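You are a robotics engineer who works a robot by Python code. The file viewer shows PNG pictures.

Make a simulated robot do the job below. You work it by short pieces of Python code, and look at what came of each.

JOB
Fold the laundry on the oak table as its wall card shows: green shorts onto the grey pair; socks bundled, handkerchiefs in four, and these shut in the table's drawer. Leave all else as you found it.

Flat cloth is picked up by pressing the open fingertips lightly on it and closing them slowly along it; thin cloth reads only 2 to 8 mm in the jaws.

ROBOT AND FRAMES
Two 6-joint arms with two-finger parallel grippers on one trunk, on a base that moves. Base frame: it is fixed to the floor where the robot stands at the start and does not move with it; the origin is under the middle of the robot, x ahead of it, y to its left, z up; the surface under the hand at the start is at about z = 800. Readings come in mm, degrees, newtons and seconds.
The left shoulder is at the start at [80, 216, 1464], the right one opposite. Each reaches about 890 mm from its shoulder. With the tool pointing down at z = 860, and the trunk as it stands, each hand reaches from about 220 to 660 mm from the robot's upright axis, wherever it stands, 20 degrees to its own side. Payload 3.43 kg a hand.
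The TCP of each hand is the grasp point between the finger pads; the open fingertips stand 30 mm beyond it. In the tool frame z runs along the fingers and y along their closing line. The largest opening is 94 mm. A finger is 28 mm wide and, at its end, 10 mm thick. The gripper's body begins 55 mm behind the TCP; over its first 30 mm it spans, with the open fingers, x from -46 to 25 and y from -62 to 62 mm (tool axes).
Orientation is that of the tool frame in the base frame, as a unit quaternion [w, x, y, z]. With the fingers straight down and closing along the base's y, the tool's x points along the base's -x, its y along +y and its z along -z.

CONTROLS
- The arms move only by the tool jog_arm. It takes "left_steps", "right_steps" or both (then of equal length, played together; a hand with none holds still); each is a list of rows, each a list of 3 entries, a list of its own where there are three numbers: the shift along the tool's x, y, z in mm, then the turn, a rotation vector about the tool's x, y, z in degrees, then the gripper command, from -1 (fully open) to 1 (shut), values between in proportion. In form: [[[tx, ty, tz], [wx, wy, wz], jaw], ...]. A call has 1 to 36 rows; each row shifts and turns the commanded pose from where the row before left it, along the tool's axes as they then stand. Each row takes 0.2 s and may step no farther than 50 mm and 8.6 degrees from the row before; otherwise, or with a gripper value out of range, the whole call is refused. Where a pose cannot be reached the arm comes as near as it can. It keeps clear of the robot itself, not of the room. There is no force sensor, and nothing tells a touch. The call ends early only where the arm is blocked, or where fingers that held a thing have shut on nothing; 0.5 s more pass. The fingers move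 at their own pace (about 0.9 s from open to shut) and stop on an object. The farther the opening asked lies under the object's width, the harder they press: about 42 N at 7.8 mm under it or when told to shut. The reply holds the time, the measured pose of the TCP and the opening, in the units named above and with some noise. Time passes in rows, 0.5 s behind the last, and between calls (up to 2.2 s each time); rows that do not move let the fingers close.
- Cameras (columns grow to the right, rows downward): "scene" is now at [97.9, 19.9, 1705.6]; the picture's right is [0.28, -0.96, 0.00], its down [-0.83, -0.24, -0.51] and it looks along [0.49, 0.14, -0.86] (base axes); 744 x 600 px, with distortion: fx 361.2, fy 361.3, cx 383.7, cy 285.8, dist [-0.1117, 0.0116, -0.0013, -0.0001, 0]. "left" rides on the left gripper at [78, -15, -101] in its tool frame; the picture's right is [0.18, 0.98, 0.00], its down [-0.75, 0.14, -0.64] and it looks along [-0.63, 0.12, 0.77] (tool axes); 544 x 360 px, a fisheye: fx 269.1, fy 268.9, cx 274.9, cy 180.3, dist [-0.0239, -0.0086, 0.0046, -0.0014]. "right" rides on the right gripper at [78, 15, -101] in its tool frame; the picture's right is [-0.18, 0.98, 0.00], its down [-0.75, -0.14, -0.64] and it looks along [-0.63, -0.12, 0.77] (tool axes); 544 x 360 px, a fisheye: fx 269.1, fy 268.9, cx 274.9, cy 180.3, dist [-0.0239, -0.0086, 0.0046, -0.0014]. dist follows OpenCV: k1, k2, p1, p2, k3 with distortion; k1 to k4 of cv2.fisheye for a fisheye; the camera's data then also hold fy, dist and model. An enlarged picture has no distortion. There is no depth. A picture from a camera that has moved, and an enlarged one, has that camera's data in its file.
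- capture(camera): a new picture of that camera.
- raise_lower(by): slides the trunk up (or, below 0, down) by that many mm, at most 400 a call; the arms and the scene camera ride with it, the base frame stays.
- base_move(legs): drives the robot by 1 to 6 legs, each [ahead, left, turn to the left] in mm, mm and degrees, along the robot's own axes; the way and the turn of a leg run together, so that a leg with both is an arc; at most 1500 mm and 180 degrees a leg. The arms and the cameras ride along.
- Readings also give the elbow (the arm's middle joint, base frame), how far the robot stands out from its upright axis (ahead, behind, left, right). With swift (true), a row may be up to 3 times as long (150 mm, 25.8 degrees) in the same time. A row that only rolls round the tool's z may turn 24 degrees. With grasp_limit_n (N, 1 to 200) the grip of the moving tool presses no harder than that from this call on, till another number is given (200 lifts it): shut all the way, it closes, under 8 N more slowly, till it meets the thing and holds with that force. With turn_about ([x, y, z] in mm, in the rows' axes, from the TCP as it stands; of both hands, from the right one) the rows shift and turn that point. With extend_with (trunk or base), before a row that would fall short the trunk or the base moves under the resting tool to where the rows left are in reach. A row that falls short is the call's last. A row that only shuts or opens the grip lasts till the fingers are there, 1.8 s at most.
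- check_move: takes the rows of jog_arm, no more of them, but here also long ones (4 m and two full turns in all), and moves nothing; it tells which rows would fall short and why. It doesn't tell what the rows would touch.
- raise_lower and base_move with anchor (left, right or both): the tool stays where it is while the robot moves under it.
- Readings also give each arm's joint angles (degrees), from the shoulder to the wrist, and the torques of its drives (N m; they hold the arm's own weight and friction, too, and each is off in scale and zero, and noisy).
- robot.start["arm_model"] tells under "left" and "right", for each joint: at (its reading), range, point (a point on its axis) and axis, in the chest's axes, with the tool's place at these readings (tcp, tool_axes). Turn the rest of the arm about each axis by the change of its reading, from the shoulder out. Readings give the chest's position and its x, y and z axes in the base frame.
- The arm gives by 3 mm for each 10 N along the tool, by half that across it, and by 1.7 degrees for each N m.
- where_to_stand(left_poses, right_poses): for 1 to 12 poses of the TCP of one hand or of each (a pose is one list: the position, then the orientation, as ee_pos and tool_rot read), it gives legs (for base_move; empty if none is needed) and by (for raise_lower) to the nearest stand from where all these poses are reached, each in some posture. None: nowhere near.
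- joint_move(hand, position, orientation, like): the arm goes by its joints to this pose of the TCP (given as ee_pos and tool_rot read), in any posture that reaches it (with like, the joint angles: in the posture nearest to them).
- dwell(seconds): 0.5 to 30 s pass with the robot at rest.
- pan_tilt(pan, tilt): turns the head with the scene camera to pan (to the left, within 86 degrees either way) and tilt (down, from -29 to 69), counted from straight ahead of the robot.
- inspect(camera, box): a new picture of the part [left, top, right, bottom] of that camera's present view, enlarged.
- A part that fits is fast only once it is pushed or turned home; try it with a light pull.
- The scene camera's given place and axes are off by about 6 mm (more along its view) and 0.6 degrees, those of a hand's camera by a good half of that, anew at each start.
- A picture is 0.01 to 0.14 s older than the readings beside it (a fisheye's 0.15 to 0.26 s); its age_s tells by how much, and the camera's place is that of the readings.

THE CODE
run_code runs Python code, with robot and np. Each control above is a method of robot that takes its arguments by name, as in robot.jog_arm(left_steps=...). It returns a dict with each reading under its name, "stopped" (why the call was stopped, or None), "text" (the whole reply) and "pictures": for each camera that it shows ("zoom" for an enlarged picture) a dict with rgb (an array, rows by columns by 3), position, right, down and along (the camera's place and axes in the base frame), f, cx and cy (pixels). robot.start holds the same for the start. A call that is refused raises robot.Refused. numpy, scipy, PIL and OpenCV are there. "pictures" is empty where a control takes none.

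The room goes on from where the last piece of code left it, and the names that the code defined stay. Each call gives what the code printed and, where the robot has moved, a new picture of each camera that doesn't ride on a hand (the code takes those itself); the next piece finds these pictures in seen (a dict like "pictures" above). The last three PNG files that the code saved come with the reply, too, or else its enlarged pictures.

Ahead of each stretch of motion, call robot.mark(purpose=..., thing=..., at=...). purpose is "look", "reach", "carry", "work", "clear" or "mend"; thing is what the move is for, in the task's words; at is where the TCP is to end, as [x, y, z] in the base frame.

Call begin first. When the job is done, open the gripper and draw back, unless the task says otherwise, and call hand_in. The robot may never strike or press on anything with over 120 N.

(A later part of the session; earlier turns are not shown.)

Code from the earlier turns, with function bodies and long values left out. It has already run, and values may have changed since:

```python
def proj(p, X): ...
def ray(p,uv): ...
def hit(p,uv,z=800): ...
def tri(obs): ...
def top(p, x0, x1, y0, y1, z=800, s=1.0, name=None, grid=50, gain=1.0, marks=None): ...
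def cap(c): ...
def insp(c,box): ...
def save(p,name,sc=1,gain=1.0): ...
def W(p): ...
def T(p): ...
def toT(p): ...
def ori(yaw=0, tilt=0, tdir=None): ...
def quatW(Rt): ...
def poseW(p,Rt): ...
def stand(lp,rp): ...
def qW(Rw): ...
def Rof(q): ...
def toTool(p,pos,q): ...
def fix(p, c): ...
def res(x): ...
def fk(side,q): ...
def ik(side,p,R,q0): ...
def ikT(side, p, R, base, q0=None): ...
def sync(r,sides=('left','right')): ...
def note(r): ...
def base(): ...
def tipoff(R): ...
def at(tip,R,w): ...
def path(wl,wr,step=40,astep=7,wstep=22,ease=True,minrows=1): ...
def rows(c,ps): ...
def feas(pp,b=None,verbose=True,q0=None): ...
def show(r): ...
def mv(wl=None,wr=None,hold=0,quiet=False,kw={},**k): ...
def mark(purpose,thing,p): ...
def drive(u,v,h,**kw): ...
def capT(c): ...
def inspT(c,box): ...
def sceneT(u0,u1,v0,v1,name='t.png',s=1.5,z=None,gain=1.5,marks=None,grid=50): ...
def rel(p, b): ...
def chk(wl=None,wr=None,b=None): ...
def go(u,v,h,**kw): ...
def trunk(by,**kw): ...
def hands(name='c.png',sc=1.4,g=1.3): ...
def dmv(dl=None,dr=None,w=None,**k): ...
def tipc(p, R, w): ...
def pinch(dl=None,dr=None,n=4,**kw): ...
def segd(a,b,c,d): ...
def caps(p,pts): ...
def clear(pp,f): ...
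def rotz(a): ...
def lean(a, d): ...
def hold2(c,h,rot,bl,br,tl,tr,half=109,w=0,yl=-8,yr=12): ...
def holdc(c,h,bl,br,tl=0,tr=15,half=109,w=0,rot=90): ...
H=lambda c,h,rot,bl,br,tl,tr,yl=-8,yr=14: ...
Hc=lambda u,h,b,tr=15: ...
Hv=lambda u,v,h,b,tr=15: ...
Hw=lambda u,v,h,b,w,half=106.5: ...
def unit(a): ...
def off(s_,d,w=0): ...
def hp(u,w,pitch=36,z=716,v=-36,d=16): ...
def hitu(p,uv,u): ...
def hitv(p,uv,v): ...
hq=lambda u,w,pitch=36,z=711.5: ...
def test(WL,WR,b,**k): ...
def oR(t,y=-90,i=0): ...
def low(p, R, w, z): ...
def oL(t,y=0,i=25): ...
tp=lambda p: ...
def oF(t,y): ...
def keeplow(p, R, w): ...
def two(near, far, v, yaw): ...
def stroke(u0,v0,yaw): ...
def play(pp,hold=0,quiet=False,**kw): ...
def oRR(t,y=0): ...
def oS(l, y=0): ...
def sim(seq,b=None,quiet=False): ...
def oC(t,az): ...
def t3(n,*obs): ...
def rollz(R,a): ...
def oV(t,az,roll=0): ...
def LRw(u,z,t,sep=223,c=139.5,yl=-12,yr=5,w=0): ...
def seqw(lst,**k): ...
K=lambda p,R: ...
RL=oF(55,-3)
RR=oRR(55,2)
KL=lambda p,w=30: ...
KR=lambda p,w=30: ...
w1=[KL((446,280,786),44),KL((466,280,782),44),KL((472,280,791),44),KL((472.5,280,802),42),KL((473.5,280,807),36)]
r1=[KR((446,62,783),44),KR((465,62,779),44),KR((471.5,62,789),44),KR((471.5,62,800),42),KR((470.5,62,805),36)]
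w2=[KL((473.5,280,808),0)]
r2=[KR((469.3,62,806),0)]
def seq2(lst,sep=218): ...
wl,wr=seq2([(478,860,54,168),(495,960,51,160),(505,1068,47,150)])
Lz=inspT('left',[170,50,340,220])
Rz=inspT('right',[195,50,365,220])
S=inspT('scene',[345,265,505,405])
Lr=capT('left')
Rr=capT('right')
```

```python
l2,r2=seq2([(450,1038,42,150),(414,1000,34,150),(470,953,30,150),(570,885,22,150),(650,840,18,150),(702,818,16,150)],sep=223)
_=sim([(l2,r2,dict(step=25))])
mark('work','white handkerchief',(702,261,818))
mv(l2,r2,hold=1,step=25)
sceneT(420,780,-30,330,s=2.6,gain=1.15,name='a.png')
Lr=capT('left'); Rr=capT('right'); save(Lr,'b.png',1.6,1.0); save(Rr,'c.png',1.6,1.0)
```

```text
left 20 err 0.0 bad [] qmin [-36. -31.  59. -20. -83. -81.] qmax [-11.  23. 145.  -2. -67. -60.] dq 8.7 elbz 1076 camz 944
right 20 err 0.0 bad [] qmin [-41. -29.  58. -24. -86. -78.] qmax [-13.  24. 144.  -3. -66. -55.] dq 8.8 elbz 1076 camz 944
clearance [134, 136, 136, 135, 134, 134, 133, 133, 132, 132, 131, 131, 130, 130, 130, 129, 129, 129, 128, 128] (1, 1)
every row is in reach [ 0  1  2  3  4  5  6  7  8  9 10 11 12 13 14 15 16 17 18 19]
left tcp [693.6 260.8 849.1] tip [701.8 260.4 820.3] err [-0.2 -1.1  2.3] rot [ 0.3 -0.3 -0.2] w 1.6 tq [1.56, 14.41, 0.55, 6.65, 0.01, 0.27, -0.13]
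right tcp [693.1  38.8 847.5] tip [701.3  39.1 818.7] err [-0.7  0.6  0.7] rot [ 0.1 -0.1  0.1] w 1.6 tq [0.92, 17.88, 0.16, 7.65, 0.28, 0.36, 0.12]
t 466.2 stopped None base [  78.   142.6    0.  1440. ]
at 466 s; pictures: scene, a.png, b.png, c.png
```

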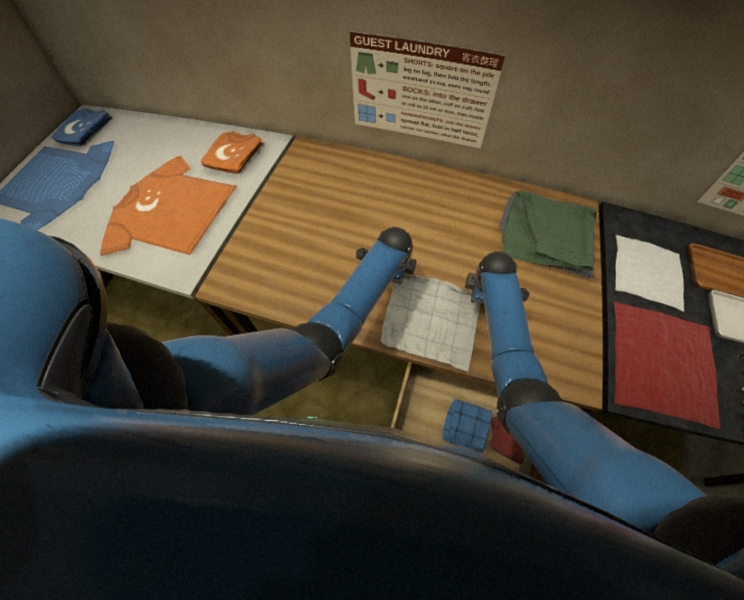

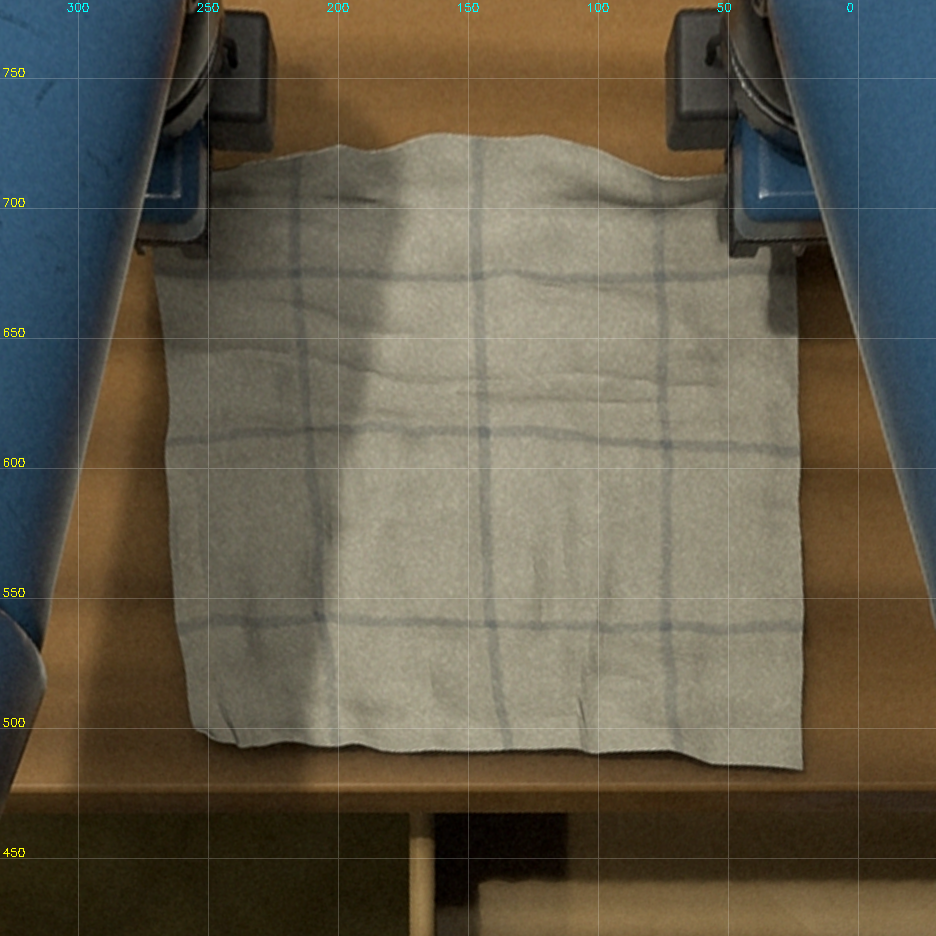

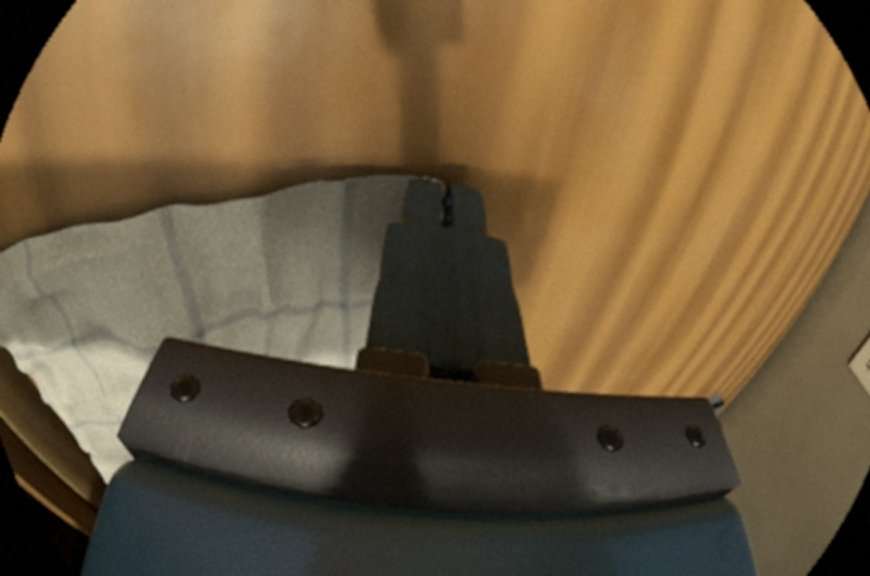

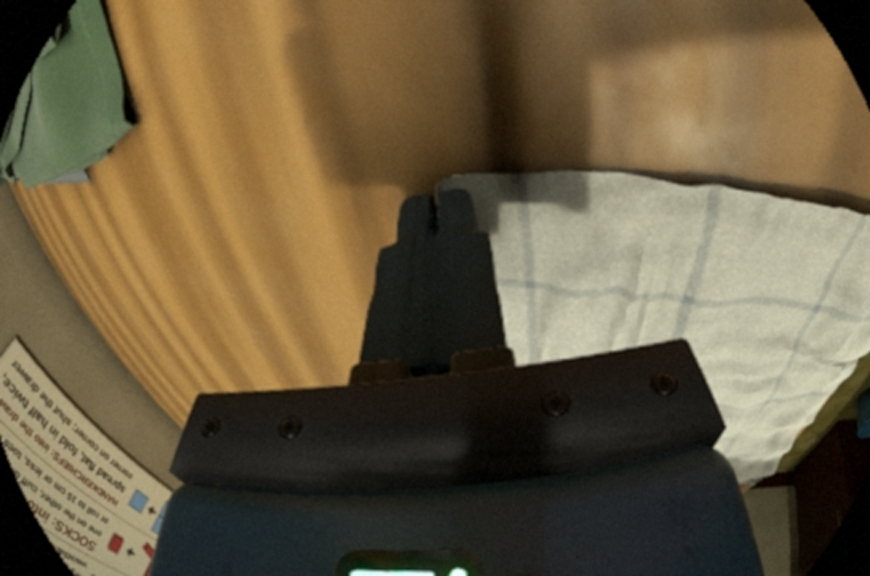

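```python
A=[(686,843,18),(652,874,25),(611,888,34),(565,880,44),(526,865,52),(500,853,55)]
wl=[tipc((u+2*(702-u)/202,261.5-7*(702-u)/202,z),oF(t,-3),0) for u,z,t in A]
wr=[tipc((u-3*(702-u)/202,38.5-6*(702-u)/202,z),oRR(t,2),0) for u,z,t in A]
_=sim([(wl,wr,dict(step=16))])
mark('work','white handkerchief',(502,254.5,814))
mv(wl,wr,hold=0,step=16)
sceneT(400,700,-30,330,s=2.7,gain=1.15,name='a.png')
Lr=capT('left'); Rr=capT('right'); save(Lr,'b.png',1.8,1.0); save(Rr,'c.png',1.8,1.0)
```

```text
left 17 err 0.0 bad [] qmin [-32. -25.  62. -45. -73. -81.] qmax [-11.  22. 106.  -2. -34. -33.] dq 8.1 elbz 1076 camz 928
right 17 err 0.0 bad [] qmin [-34. -26.  61. -48. -73. -78.] qmax [-13.  23. 106.  -3. -36. -29.] dq 7.9 elbz 1076 camz 928
clearance [128, 129, 129, 130, 131, 131, 132, 133, 134, 135, 136, 136, 137, 137, 138, 138, 138] (1, 1)
every row is in reach [ 0  1  2  3  4  5  6  7  8  9 10 11 12 13 14 15 16]
left tcp [477.4 254.6 871.5] tip [501.9 253.3 854.3] err [-0.1 -1.2  1.3] rot [ 0.1 -0.3 -0.3] w 1.6 tq [1.91, 0.11, 0.57, 7.35, -0.35, 0.43, -0.19]
right tcp [471.8  32.5 870.2] tip [496.4  33.4 853. ] err [-0.6  0.9 -0. ] rot [-0.2 -0.2  0.1] w 1.6 tq [1.51, 3.14, 0.22, 8.08, -0.1, 0.53, -0.03]
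t 470.0 stopped None base [  78.6  142.5    0.  1439.9]
at 470 s; pictures: scene, a.png, b.png, c.png
```

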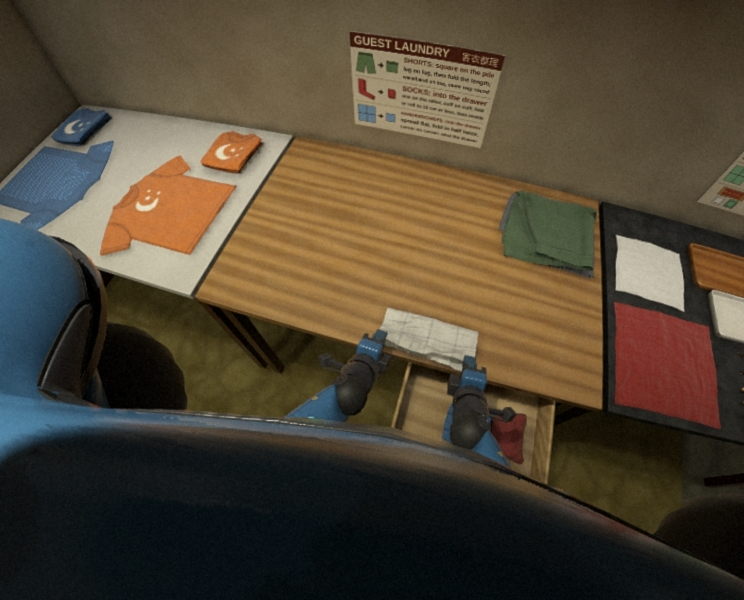

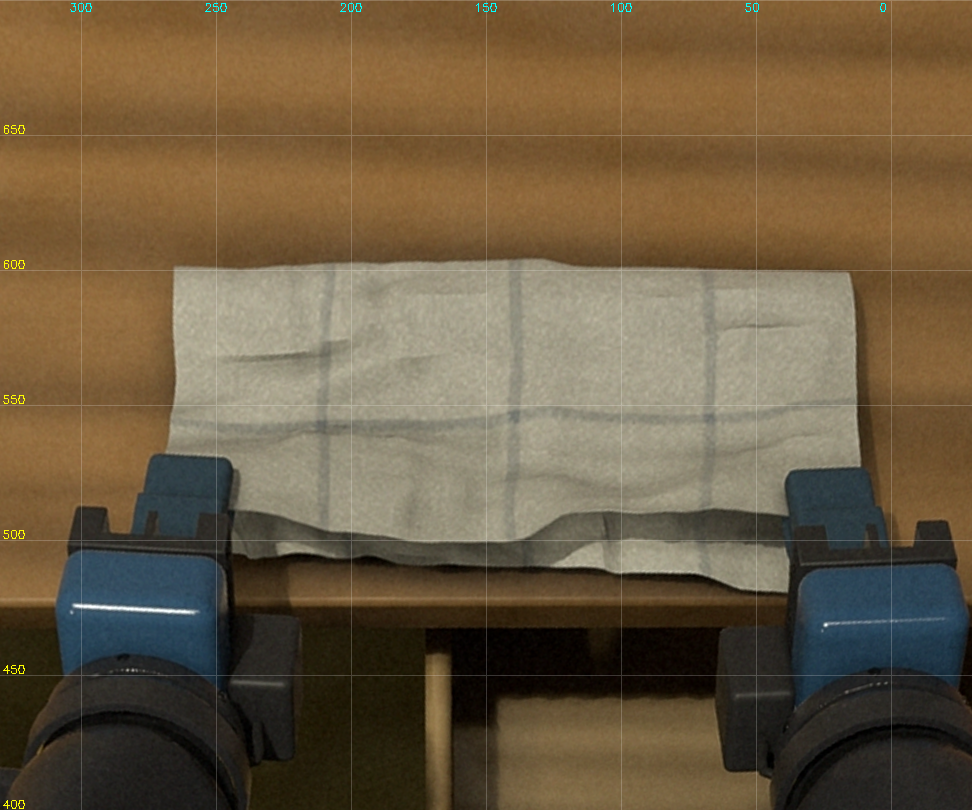

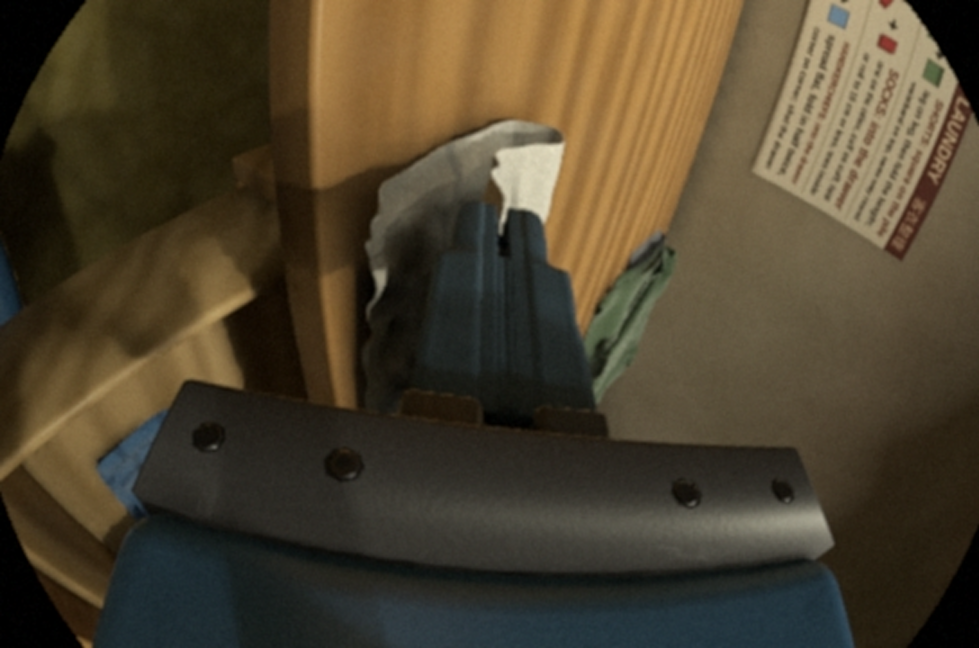

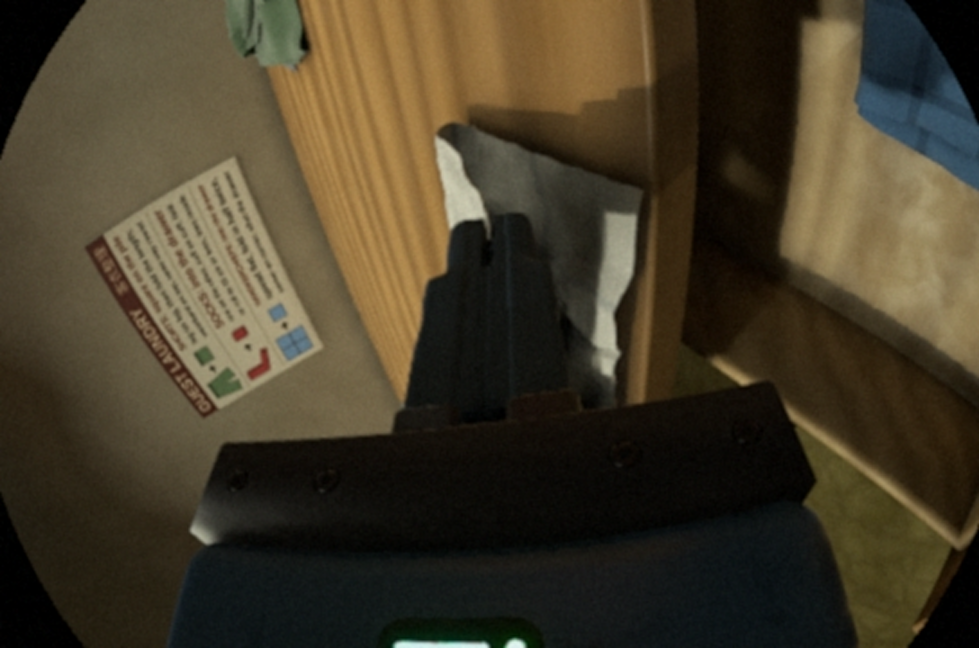

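```python
print(np.round(hit(Lr,np.array((380,190))/1.8,804)[0]),np.round(hit(Rr,np.array((642,190))/1.8,802)[0]))
mv([tipc((503,254.5,830),RL,0),tipc((505,254.5,811),RL,0)],[tipc((493,32,830),RR,0),tipc((491,32,811),RR,0)],hold=0,step=11)
sceneT(400,700,-30,330,s=2.7,gain=1.15,name='a.png')
Lz=inspT('left',[170,50,340,220]); save(Lz,'b.png',1.5,1.2)
Rz=inspT('right',[195,50,365,220]); save(Rz,'c.png',1.5,1.3)
```

```text
[504. 253. 804.] [481.  26. 802.]
left tcp [480.9 255.3 828.8] tip [505.5 254.  811.6] err [ 0.5 -0.5  0.6] rot [ 0.1 -0.3 -0.3] w 1.6 tq [1.38, 0.62, 0.64, 7.1, -0.43, 0.2, -0.14]
right tcp [466.5  31.8 827.9] tip [491.1  32.7 810.7] err [ 0.1  0.7 -0.3] rot [-0.2 -0.2  0.1] w 1.6 tq [1.15, 2.44, 0.39, 7.18, -0.22, 0.48, 0.07]
t 471.5 stopped None base [  79.   142.6    0.  1439.9]
at 472 s; pictures: scene, a.png, b.png, c.png
```

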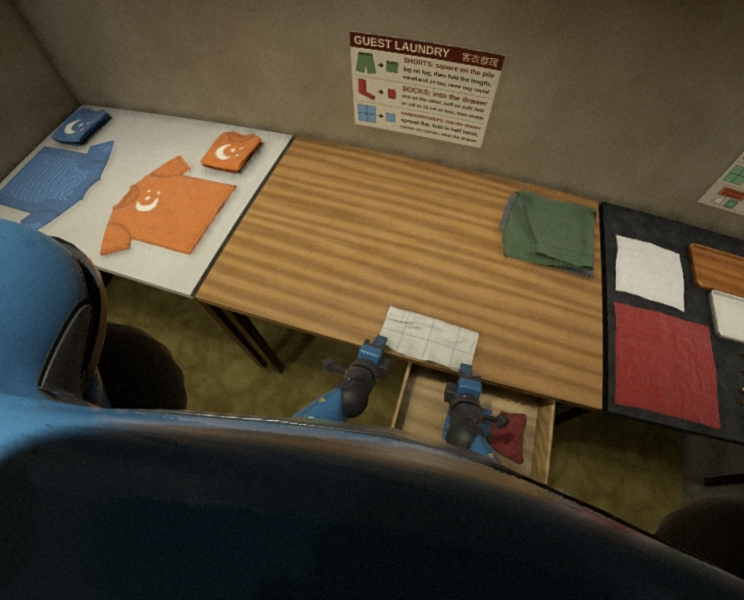

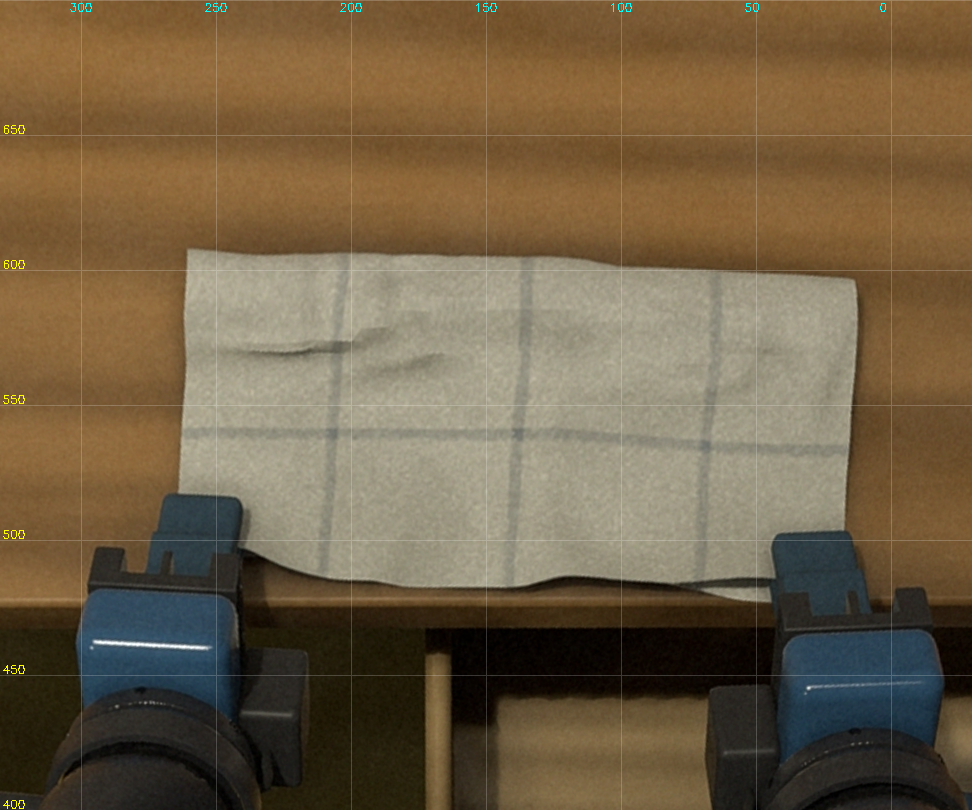

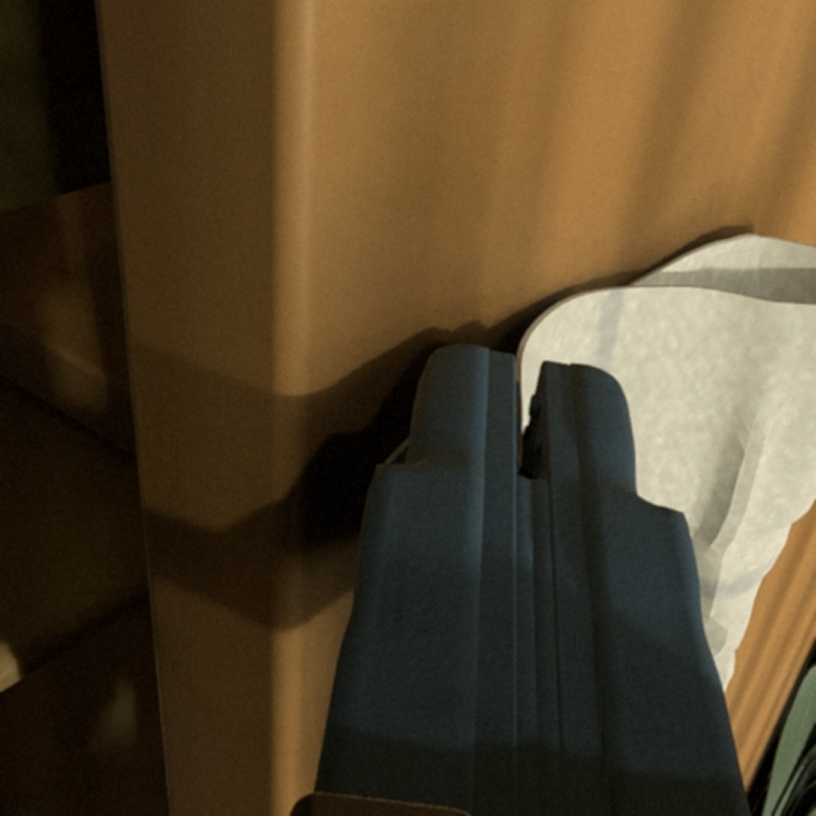

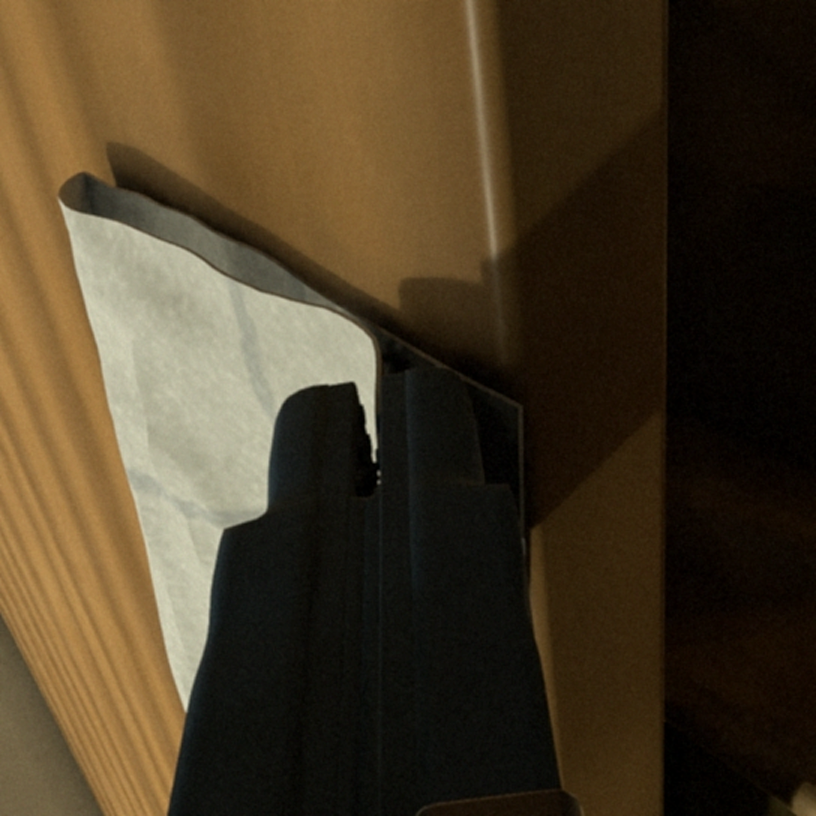

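```python
w1=[tipc((505,254.5,808),RL,0)]; r1=[tipc((491,32,808),RR,0)]
w2=[tipc((486,255,808),RL,0),tipc((480,255,810),RL,0),tipc((470,255,810),RL,0)]
r2=[tipc((484,32,808),RR,0),tipc((480,32,810),RR,0),tipc((473,32,810),RR,0)]
mark('work','white handkerchief',(470,255,810))
mv(w1+w2,r1+r2,hold=0,step=6)
sceneT(400,700,-30,330,s=2.7,gain=1.15,name='a.png')
Lz=inspT('left',[170,50,340,220]); save(Lz,'b.png',1.5,1.2)
Rz=inspT('right',[195,50,365,220]); save(Rz,'c.png',1.5,1.3)
```

```text
left tcp [446.1 256.2 827.6] tip [470.6 254.9 810.4] err [ 0.6 -0.1  0.4] rot [ 0.1 -0.3 -0.3] w 1.6 tq [1.82, -0.89, 0.43, 6.31, -0.49, 0.2, -0.14]
right tcp [448.5  31.1 826.5] tip [473.   32.  809.3] err [ 0.  -0.  -0.7] rot [-0.2  0.   0.2] w 1.6 tq [0.53, 1.68, 0.36, 7.93, -0.24, 0.27, 0.07]
t 473.4 stopped None base [  78.5  142.5    0.  1439.9]
at 474 s; pictures: scene, a.png, b.png, c.png
```

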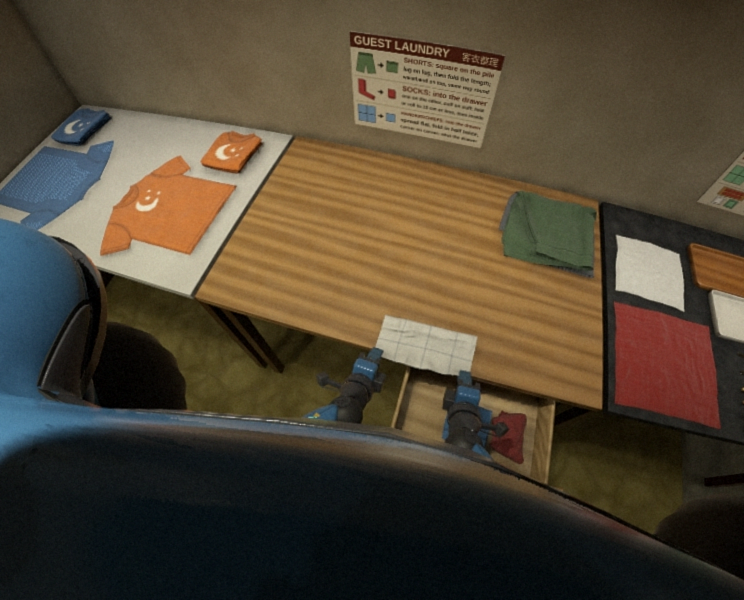

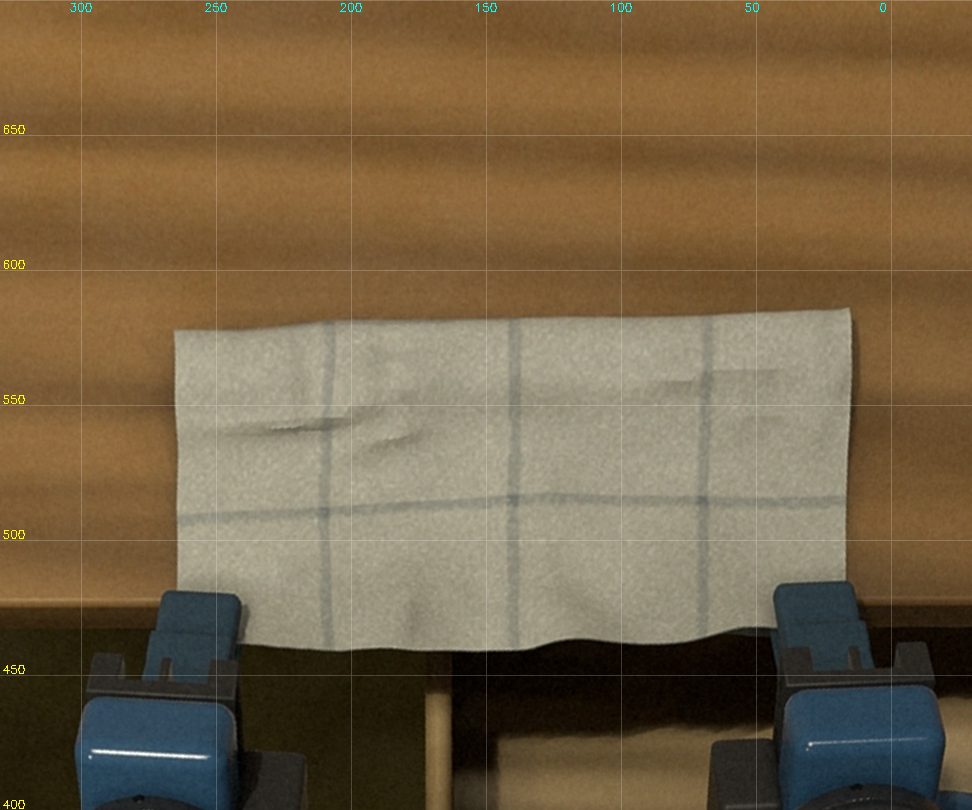

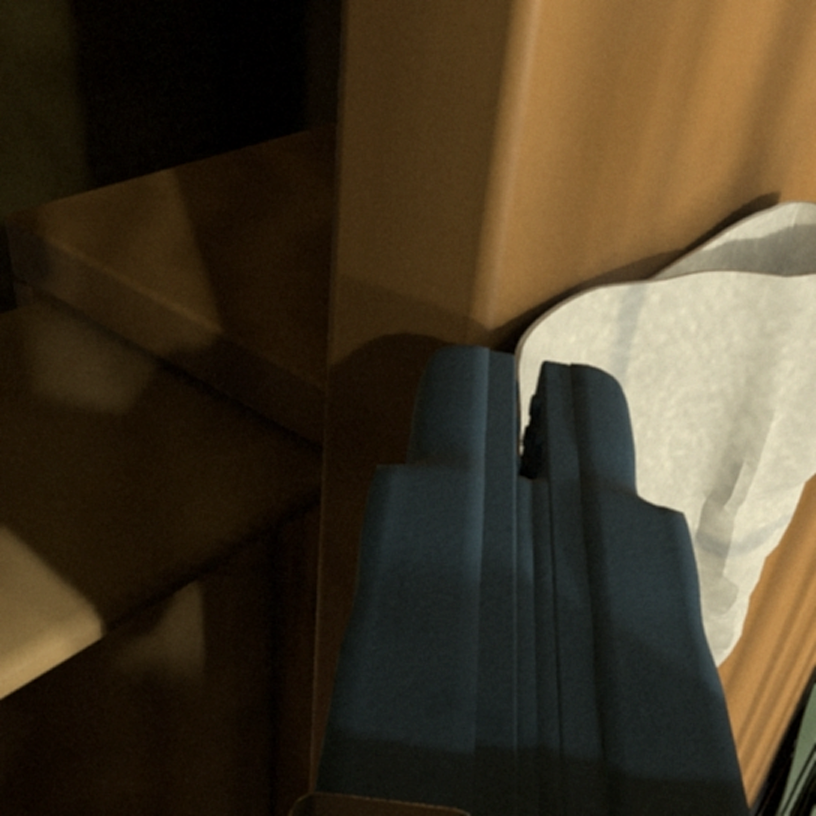

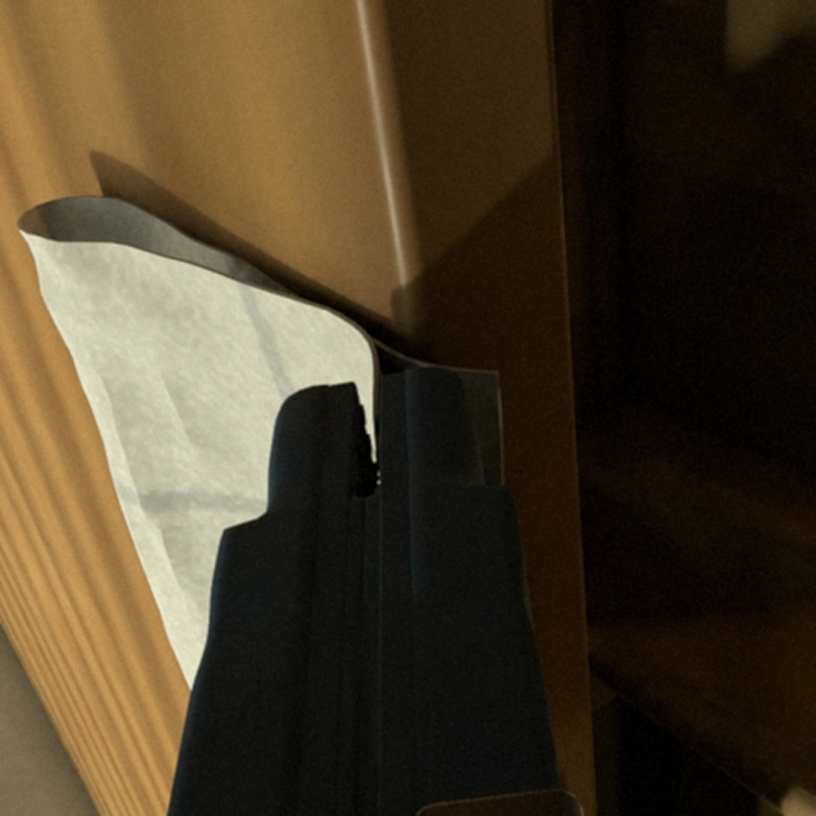

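```python
mark('clear','white handkerchief',(440,262,812))
mv([KL((470,255,810),16)],[KR((473,32,810),16)],hold=2,wstep=8,quiet=True)
mv([KL((440,262,812),24)],[KR((441,32,812),24)],hold=0,step=12)
sceneT(400,700,-30,330,s=2.7,gain=1.15,name='a.png')
Lz=inspT('left',[190,50,360,220]); save(Lz,'b.png',1.5,1.2)
Rz=inspT('right',[195,50,365,220]); save(Rz,'c.png',1.5,1.3)
```

```text
left tcp [423.1 261.9 839.8] tip [447.6 260.6 822.6] err [ 0.8 -1.   0.8] rot [ 0.1 -0.2 -0.4] w 23.8 tq [1.79, -1.5, 0.62, 6.76, -0.58, 0.13, -0.08]
right tcp [423.2  31.8 839.1] tip [447.8  32.6 821.9] err [-0.1  0.4  0.1] rot [-0.1 -0.3  0.2] w 23.8 tq [1.56, 1.43, 0.29, 7.19, -0.28, 0.33, 0.09]
t 475.8 stopped None base [  78.6  142.6    0.  1439.9]
at 476 s; pictures: scene, a.png, b.png, c.png
```

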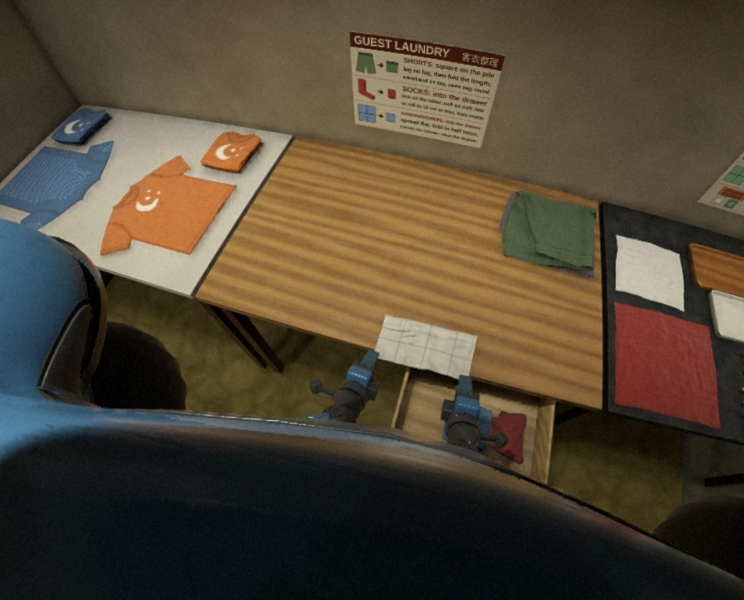

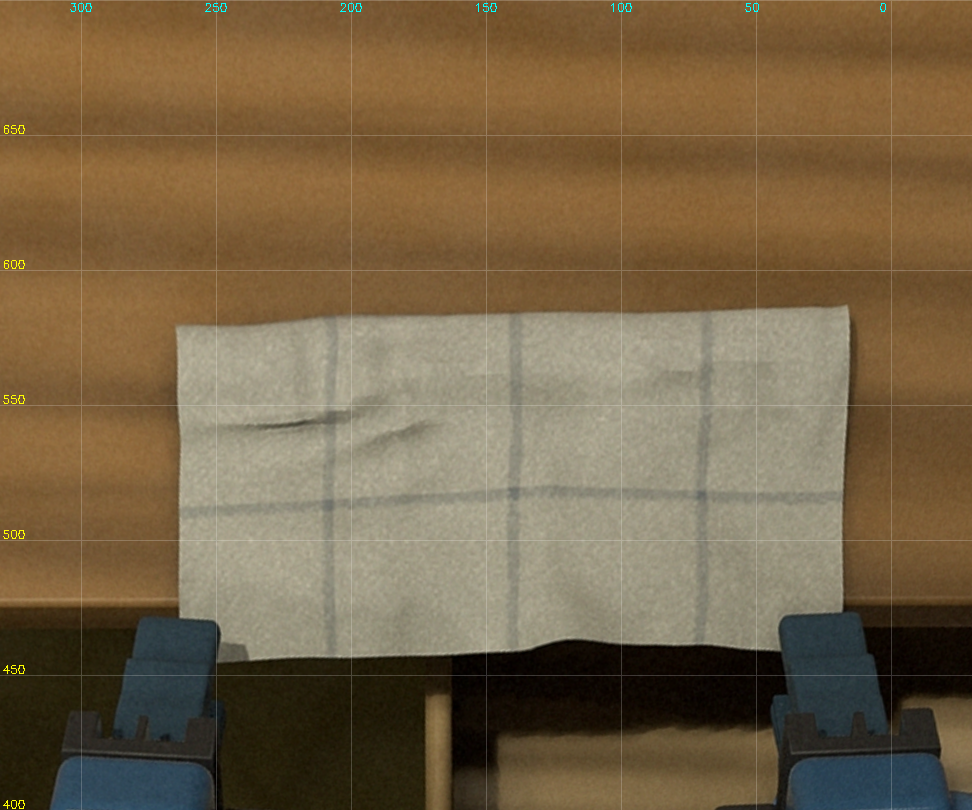

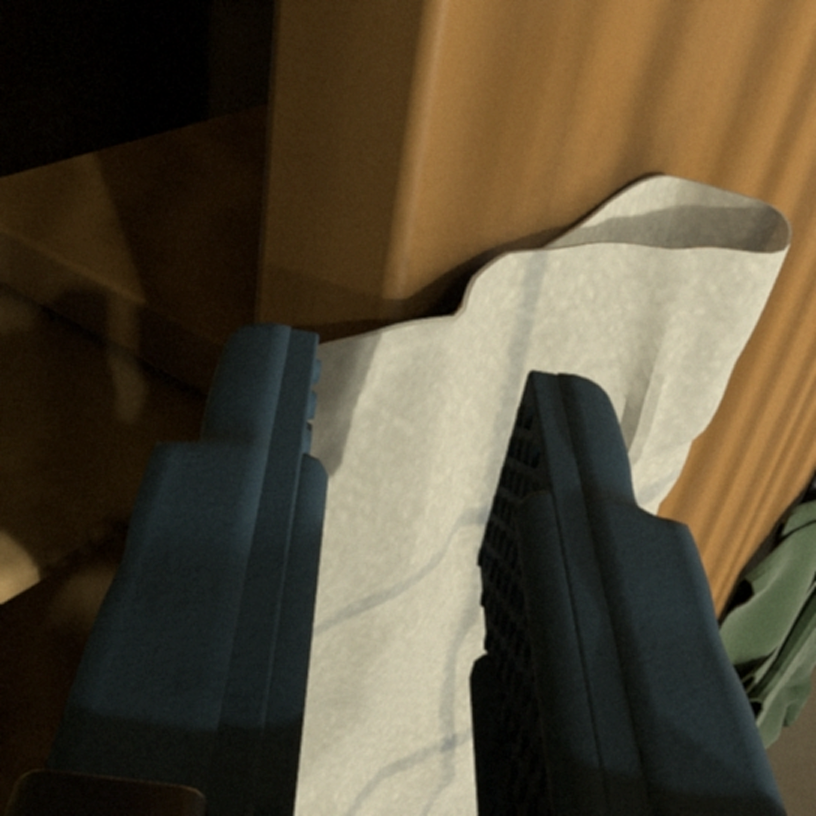

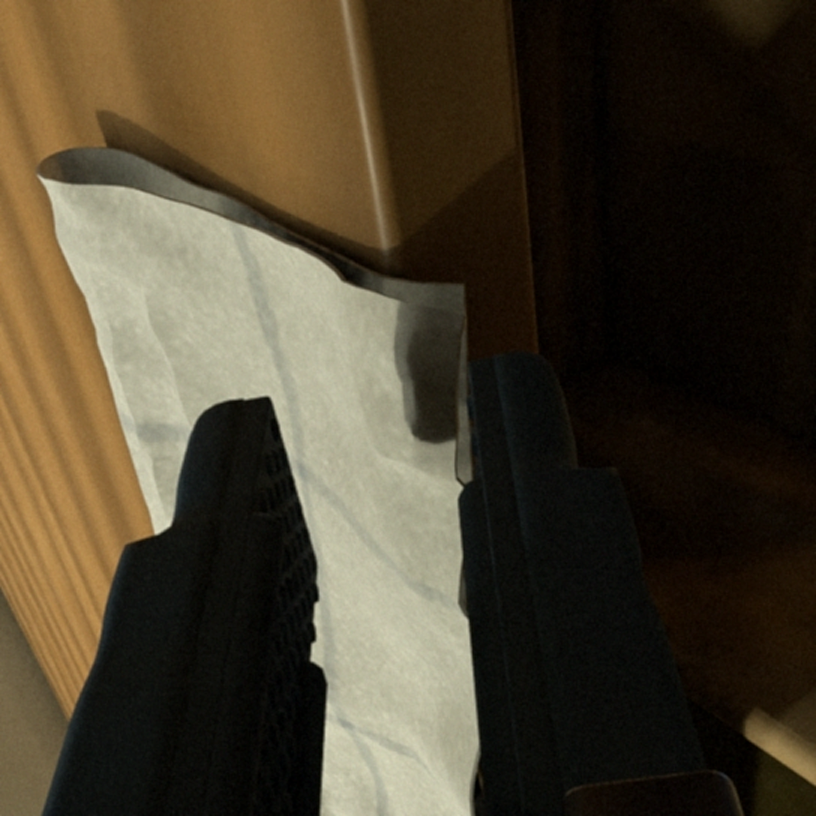

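```python
for n,px in [('bumpfoot',(458,314)),('bump',(475,275)),('bump2',(500,253)),('cross',(545,246)),('low',(660,176)),('apex',(790,235)),('corner',(320,344))]:
    print(n,[np.round(hit(Lz,np.array(px)/1.5,z)[0]).tolist() for z in (801,806,811)])
print(np.round(oS(48),2))
RC=rotz(12)@ori(90,48)
print(np.round(RC,2), np.round(oRR(48,12),2))
```

```text
bumpfoot [[496.0, 255.0, 801.0], [487.0, 260.0, 806.0], [477.0, 266.0, 811.0]]
bump [[499.0, 261.0, 801.0], [490.0, 266.0, 806.0], [480.0, 271.0, 811.0]]
bump2 [[506.0, 263.0, 801.0], [496.0, 268.0, 806.0], [487.0, 272.0, 811.0]]
cross [[523.0, 260.0, 801.0], [512.0, 264.0, 806.0], [501.0, 269.0, 811.0]]
low [[569.0, 262.0, 801.0], [556.0, 267.0, 806.0], [542.0, 271.0, 811.0]]
apex [[693.0, 216.0, 801.0], [672.0, 224.0, 806.0], [651.0, 231.0, 811.0]]
corner [[458.0, 263.0, 801.0], [451.0, 268.0, 806.0], [444.0, 273.0, 811.0]]
[[-1.    0.    0.  ]
 [-0.    0.67 -0.74]
 [-0.   -0.74 -0.67]]
[[ 0.14 -0.98 -0.15]
 [-0.65 -0.21  0.73]
 [-0.74  0.   -0.67]] [[ 0.21 -0.65  0.73]
 [-0.98 -0.14  0.15]
 [-0.   -0.74 -0.67]]
at 476 s; pictures: none, as the robot has not moved
```

```python
import linecache
ks=sorted([k for k in linecache.cache if str(k).startswith('code')],key=lambda k:int(k[4:]))
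print(len(ks),ks[-1])
idx=[k for k in ks if 'oS(' in ''.join(linecache.cache[k][2])]
print(idx)
a=int(idx[-1][4:])
```

```text
230 code229
['code154', 'code155', 'code156', 'code160', 'code163', 'code165', 'code228', 'code229']
at 476 s; pictures: none, as the robot has not moved
```

```python
Rc=rotz(12)@ori(90,48,0); S48=oS(48)
wl=[tipc((450,313,850),lean(30,-30)@ori(-70,0),35),tipc((490,343,860),lean(40,-70)@ori(-30,0),55),keeplow((503,322,830),S48,80),keeplow((500,305,816),S48,90)]
wr=[keeplow((437,110,803),rotz(10)@ori(90,48,0),34),keeplow((437,183,794),rotz(17)@ori(90,46,0),40),keeplow((439,224,787),rotz(19)@ori(90,46,0),40),keeplow((445,236,784),rotz(18)@ori(90,48,0),40)]
s1=(wl,wr,dict(step=30))
s2=(None,[keeplow((465,240,784),rotz(15)@ori(90,48,0),42),keeplow((472,241,792),Rc,40),keeplow((472.5,241,804),Rc,32),keeplow((475,241,810),Rc,26),keeplow((482,241,811),Rc,18),keeplow((482,241,811),Rc,0),keeplow((483,241,852),Rc,0)],dict(step=14))
R0_=keeplow((483,241,854),Rc,0)
s3=([keeplow((497,282,810),S48,94),keeplow((494,263,809.5),S48,94),keeplow((494,240,809.5),S48,94),keeplow((509,240,809.5),S48,90),keeplow((520,240,809.5),S48,80)],[R0_,R0_,R0_,keeplow((481,241,843),Rc,0),keeplow((478,241,826),Rc,0)],dict(step=16))
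b=(78.7,142.5,0,1372)
pp,f=sim([s1,s2,s3],b=b)
```

```text
left 38 err 0.0 bad [] qmin [ -38.  -36.   93.  -42. -109.  -75.] qmax [ 24.   1. 127.  48. -42.   1.] dq 16.1 elbz 1008 camz 902
right 38 err 0.0 bad [] qmin [-63. -33.  94. -50. -67. -37.] qmax [-47.  -5. 113. -35. -48. -22.] dq 3.3 elbz 1008 camz 887
clearance [148, 150, 147, 144, 142, 139, 136, 133, 132, 132, 132, 133, 134, 134, 127, 118, 108, 95, 80, 60, 39, 34, 27, 17, 11, 17, 17, 13, 6, 5, 0, -11, -21, -25, -23, -11, 4, 10] (4, 4)
right hand would fall short: row 19, 21, 22, 23, 24, 25, 26, 27, 28, 29, 30, 31, 32, 33, 34 (row 19: the arm would meet the robot's body; short by 8.0 mm and 1.0 degrees; no clear posture reaches the last pose from here; it does with the base 0.0 mm ahead and 100.0 to the left; it does with the tool turned by [-6.0, 14.0, 0.0] degrees about the base axes; with extend_with the robot looks for a place from which the rows are in reach) [ 0  1  2  3  4  6  7  8  9 10 11 12 13 15 16 17 18 19 20 21 22 24 25 26
 27 28 29 30 31 33 34 35 36 37]
at 476 s; pictures: scene
```

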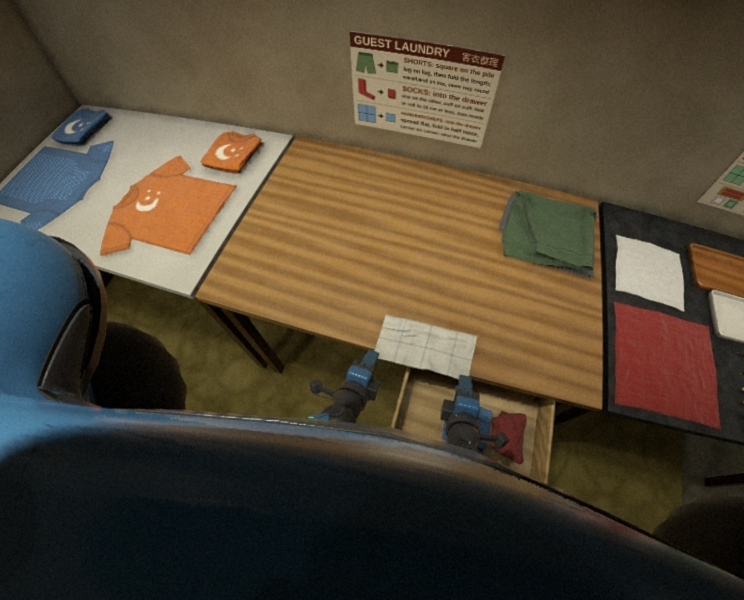

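```python
wr=[keeplow((437,105,803),rotz(10)@ori(90,48,0),34),keeplow((437,172,794),rotz(18)@ori(90,46,0),40),keeplow((439,212,787),rotz(20)@ori(90,46,0),40),keeplow((445,222,784),rotz(19)@ori(90,48,0),40)]
s1=(wl,wr,dict(step=30))
W2r=[keeplow((465,227,784),rotz(15)@ori(90,48,0),42),keeplow((472,228,792),Rc,40),keeplow((472.5,228,804),Rc,32),keeplow((475,228,810),Rc,26),keeplow((483,228,811),Rc,18),keeplow((483,228,811),Rc,0)]
s2=(None,W2r+[keeplow((484,228,852),Rc,0)],dict(step=14))
R0_=keeplow((484,228,854),Rc,0)
s3=([keeplow((497,282,810),S48,94),keeplow((494,263,809.5),S48,94),keeplow((494,240,809.5),S48,94),keeplow((509,240,809.5),S48,90),keeplow((520,240,809.5),S48,80)],[R0_,R0_,R0_,keeplow((482,228,843),Rc,0),keeplow((479,228,826),Rc,0)],dict(step=16))
pp,f=sim([s1,s2,s3],b=b)
```

```text
left 38 err 0.0 bad [] qmin [ -38.  -36.   93.  -42. -109.  -75.] qmax [ 24.   1. 127.  48. -42.   1.] dq 16.1 elbz 1008 camz 902
right 38 err 0.0 bad [] qmin [-61. -33.  96. -50. -66. -40.] qmax [-46.  -7. 113. -33. -48. -22.] dq 3.4 elbz 1008 camz 887
clearance [149, 151, 149, 147, 146, 144, 141, 139, 139, 140, 141, 143, 145, 144, 137, 128, 117, 104, 88, 68, 47, 42, 35, 27, 22, 26, 27, 23, 17, 16, 10, -2, -14, -23, -26, -14, 0, 6] (4, 4)
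every row is in reach [ 0  1  2  3  4  6  7  8  9 10 11 12 13 15 16 17 18 19 20 21 22 24 25 26
 27 28 29 30 31 33 34 35 36 37]
at 476 s; pictures: scene
```

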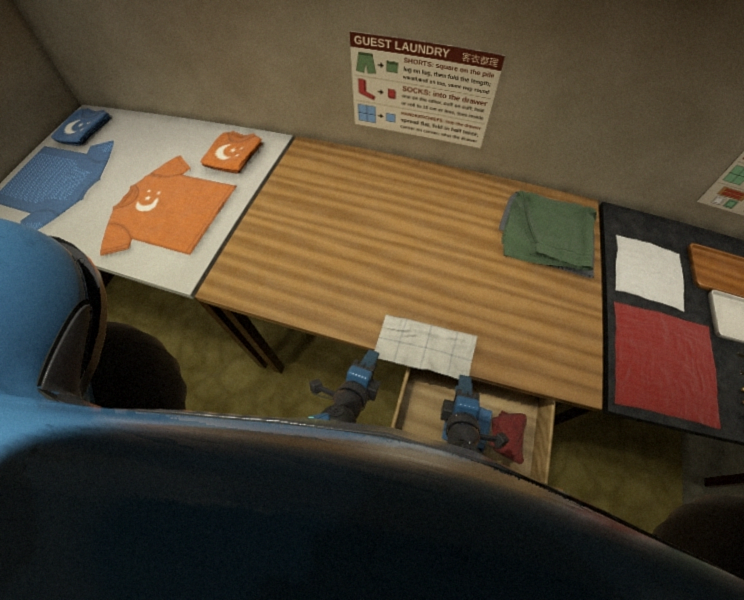

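```python
from scipy.spatial import cKDTree
def boxpts(x0,x1,y0,y1,z0,z1,d=3):
    g=[np.linspace(a,b_,max(2,int((b_-a)/d)+1)) for a,b_ in ((x0,x1),(y0,y1),(z0,z1))]
    X=np.stack(np.meshgrid(*g,indexing='ij'),-1).reshape(-1,3)
    m=np.zeros(len(X),bool)
    for k,(a,b_) in enumerate(((x0,x1),(y0,y1),(z0,z1))): m|=np.isclose(X[:,k],a)|np.isclose(X[:,k],b_)
    return X[m]
def grip(p,side):
    w=p[2]/2; cy=-15 if side=='left' else 15
    P=np.vstack([boxpts(-14,14,w,w+10,10,30),boxpts(-14,14,-w-10,-w,10,30),boxpts(-15,15,w,w+16,-55,10),boxpts(-15,15,-w-16,-w,-55,10),boxpts(-46,25,-62,62,-85,-55),boxpts(-38,38,-45,45,-170,-85),boxpts(60,100,cy-20,cy+20,-135,-95)])
    return P@p[1].T+p[0]
print([round(float(cKDTree(grip(a,'left')).query(grip(c,'right'))[0].min())) for a,c in list(zip(pp['left'],pp['right']))[18:]])
```

```text
[72, 62, 48, 43, 34, 23, 22, 27, 29, 31, 20, 11, 8, 3, 1, 7, 3, 12, 15, 18]
at 476 s; pictures: none, as the robot has not moved
```

```python
def near(a,c):
    A=grip(a,'left'); C=grip(c,'right'); d,i=cKDTree(A).query(C); j=d.argmin()
    return round(float(d[j])),np.round((A[i[j]]-a[0])@a[1]).tolist(),np.round((C[j]-c[0])@c[1]).tolist()
for k in range(28,38): print(k,near(pp['left'][k],pp['right'][k]))
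R0_=keeplow((474,228,852),Rc,0)
s2=(None,W2r+[R0_],dict(step=14))
s3=([keeplow((499,282,810),S48,94),keeplow((497,263,809.5),S48,94),keeplow((497,240,809.5),S48,94),keeplow((509,240,809.5),S48,90),keeplow((519,240,809.5),S48,80)],[R0_,R0_,R0_,keeplow((475,228,841),Rc,0),keeplow((477,228,826),Rc,0)],dict(step=16))
pp,f=sim([s1,s2,s3],b=b)
print([near(a,c)[0] for a,c in list(zip(pp['left'],pp['right']))[18:]])
```

```text
28 (20, [14.0, -45.0, 30.0], [-15.0, -16.0, 4.0])
29 (11, [14.0, -45.0, 30.0], [-15.0, -16.0, 10.0])
30 (8, [14.0, -46.0, 30.0], [-9.0, -16.0, 10.0])
31 (3, [14.0, -47.0, 30.0], [6.0, -16.0, 10.0])
32 (1, [14.0, -47.0, 27.0], [15.0, -16.0, 7.0])
33 (7, [15.0, -47.0, 10.0], [15.0, -16.0, -2.0])
34 (3, [38.0, -45.0, -88.0], [-43.0, -62.0, -55.0])
35 (12, [60.0, -35.0, -95.0], [-46.0, -62.0, -61.0])
36 (15, [78.0, -35.0, -95.0], [-46.0, -62.0, -70.0])
37 (18, [88.0, -35.0, -95.0], [-46.0, -62.0, -79.0])
left 37 err 0.0 bad [] qmin [ -38.  -36.   93.  -42. -109.  -75.] qmax [ 24.   1. 127.  48. -42.   1.] dq 16.1 elbz 1008 camz 902
right 37 err 0.0 bad [] qmin [-61. -33.  96. -50. -66. -40.] qmax [-46.  -7. 113. -33. -48. -22.] dq 3.5 elbz 1008 camz 887
clearance [149, 151, 149, 147, 146, 144, 141, 139, 139, 140, 141, 143, 145, 144, 137, 128, 117, 104, 88, 68, 47, 42, 35, 26, 22, 26, 28, 25, 21, 21, 14, 2, -8, -13, -11, 3, 7] (4, 4)
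right hand would fall short: row 27, 28, 29, 30, 31, 32, 33, 34 (row 27: the arm would meet the robot's body; short by 19.0 mm and 0.0 degrees; another posture of the arm reaches the last pose; with extend_with the robot looks for a place from which the rows are in reach) [ 0  1  2  3  4  5  7  8  9 10 11 12 13 14 15 16 17 19 20 21 22 23 24 25
 26 27 28 29 31 32 33 34 35 36]
[72, 62, 48, 43, 33, 23, 22, 27, 32, 37, 27, 20, 18, 14, 12, 16, 10, 15, 18]
at 476 s; pictures: scene
```

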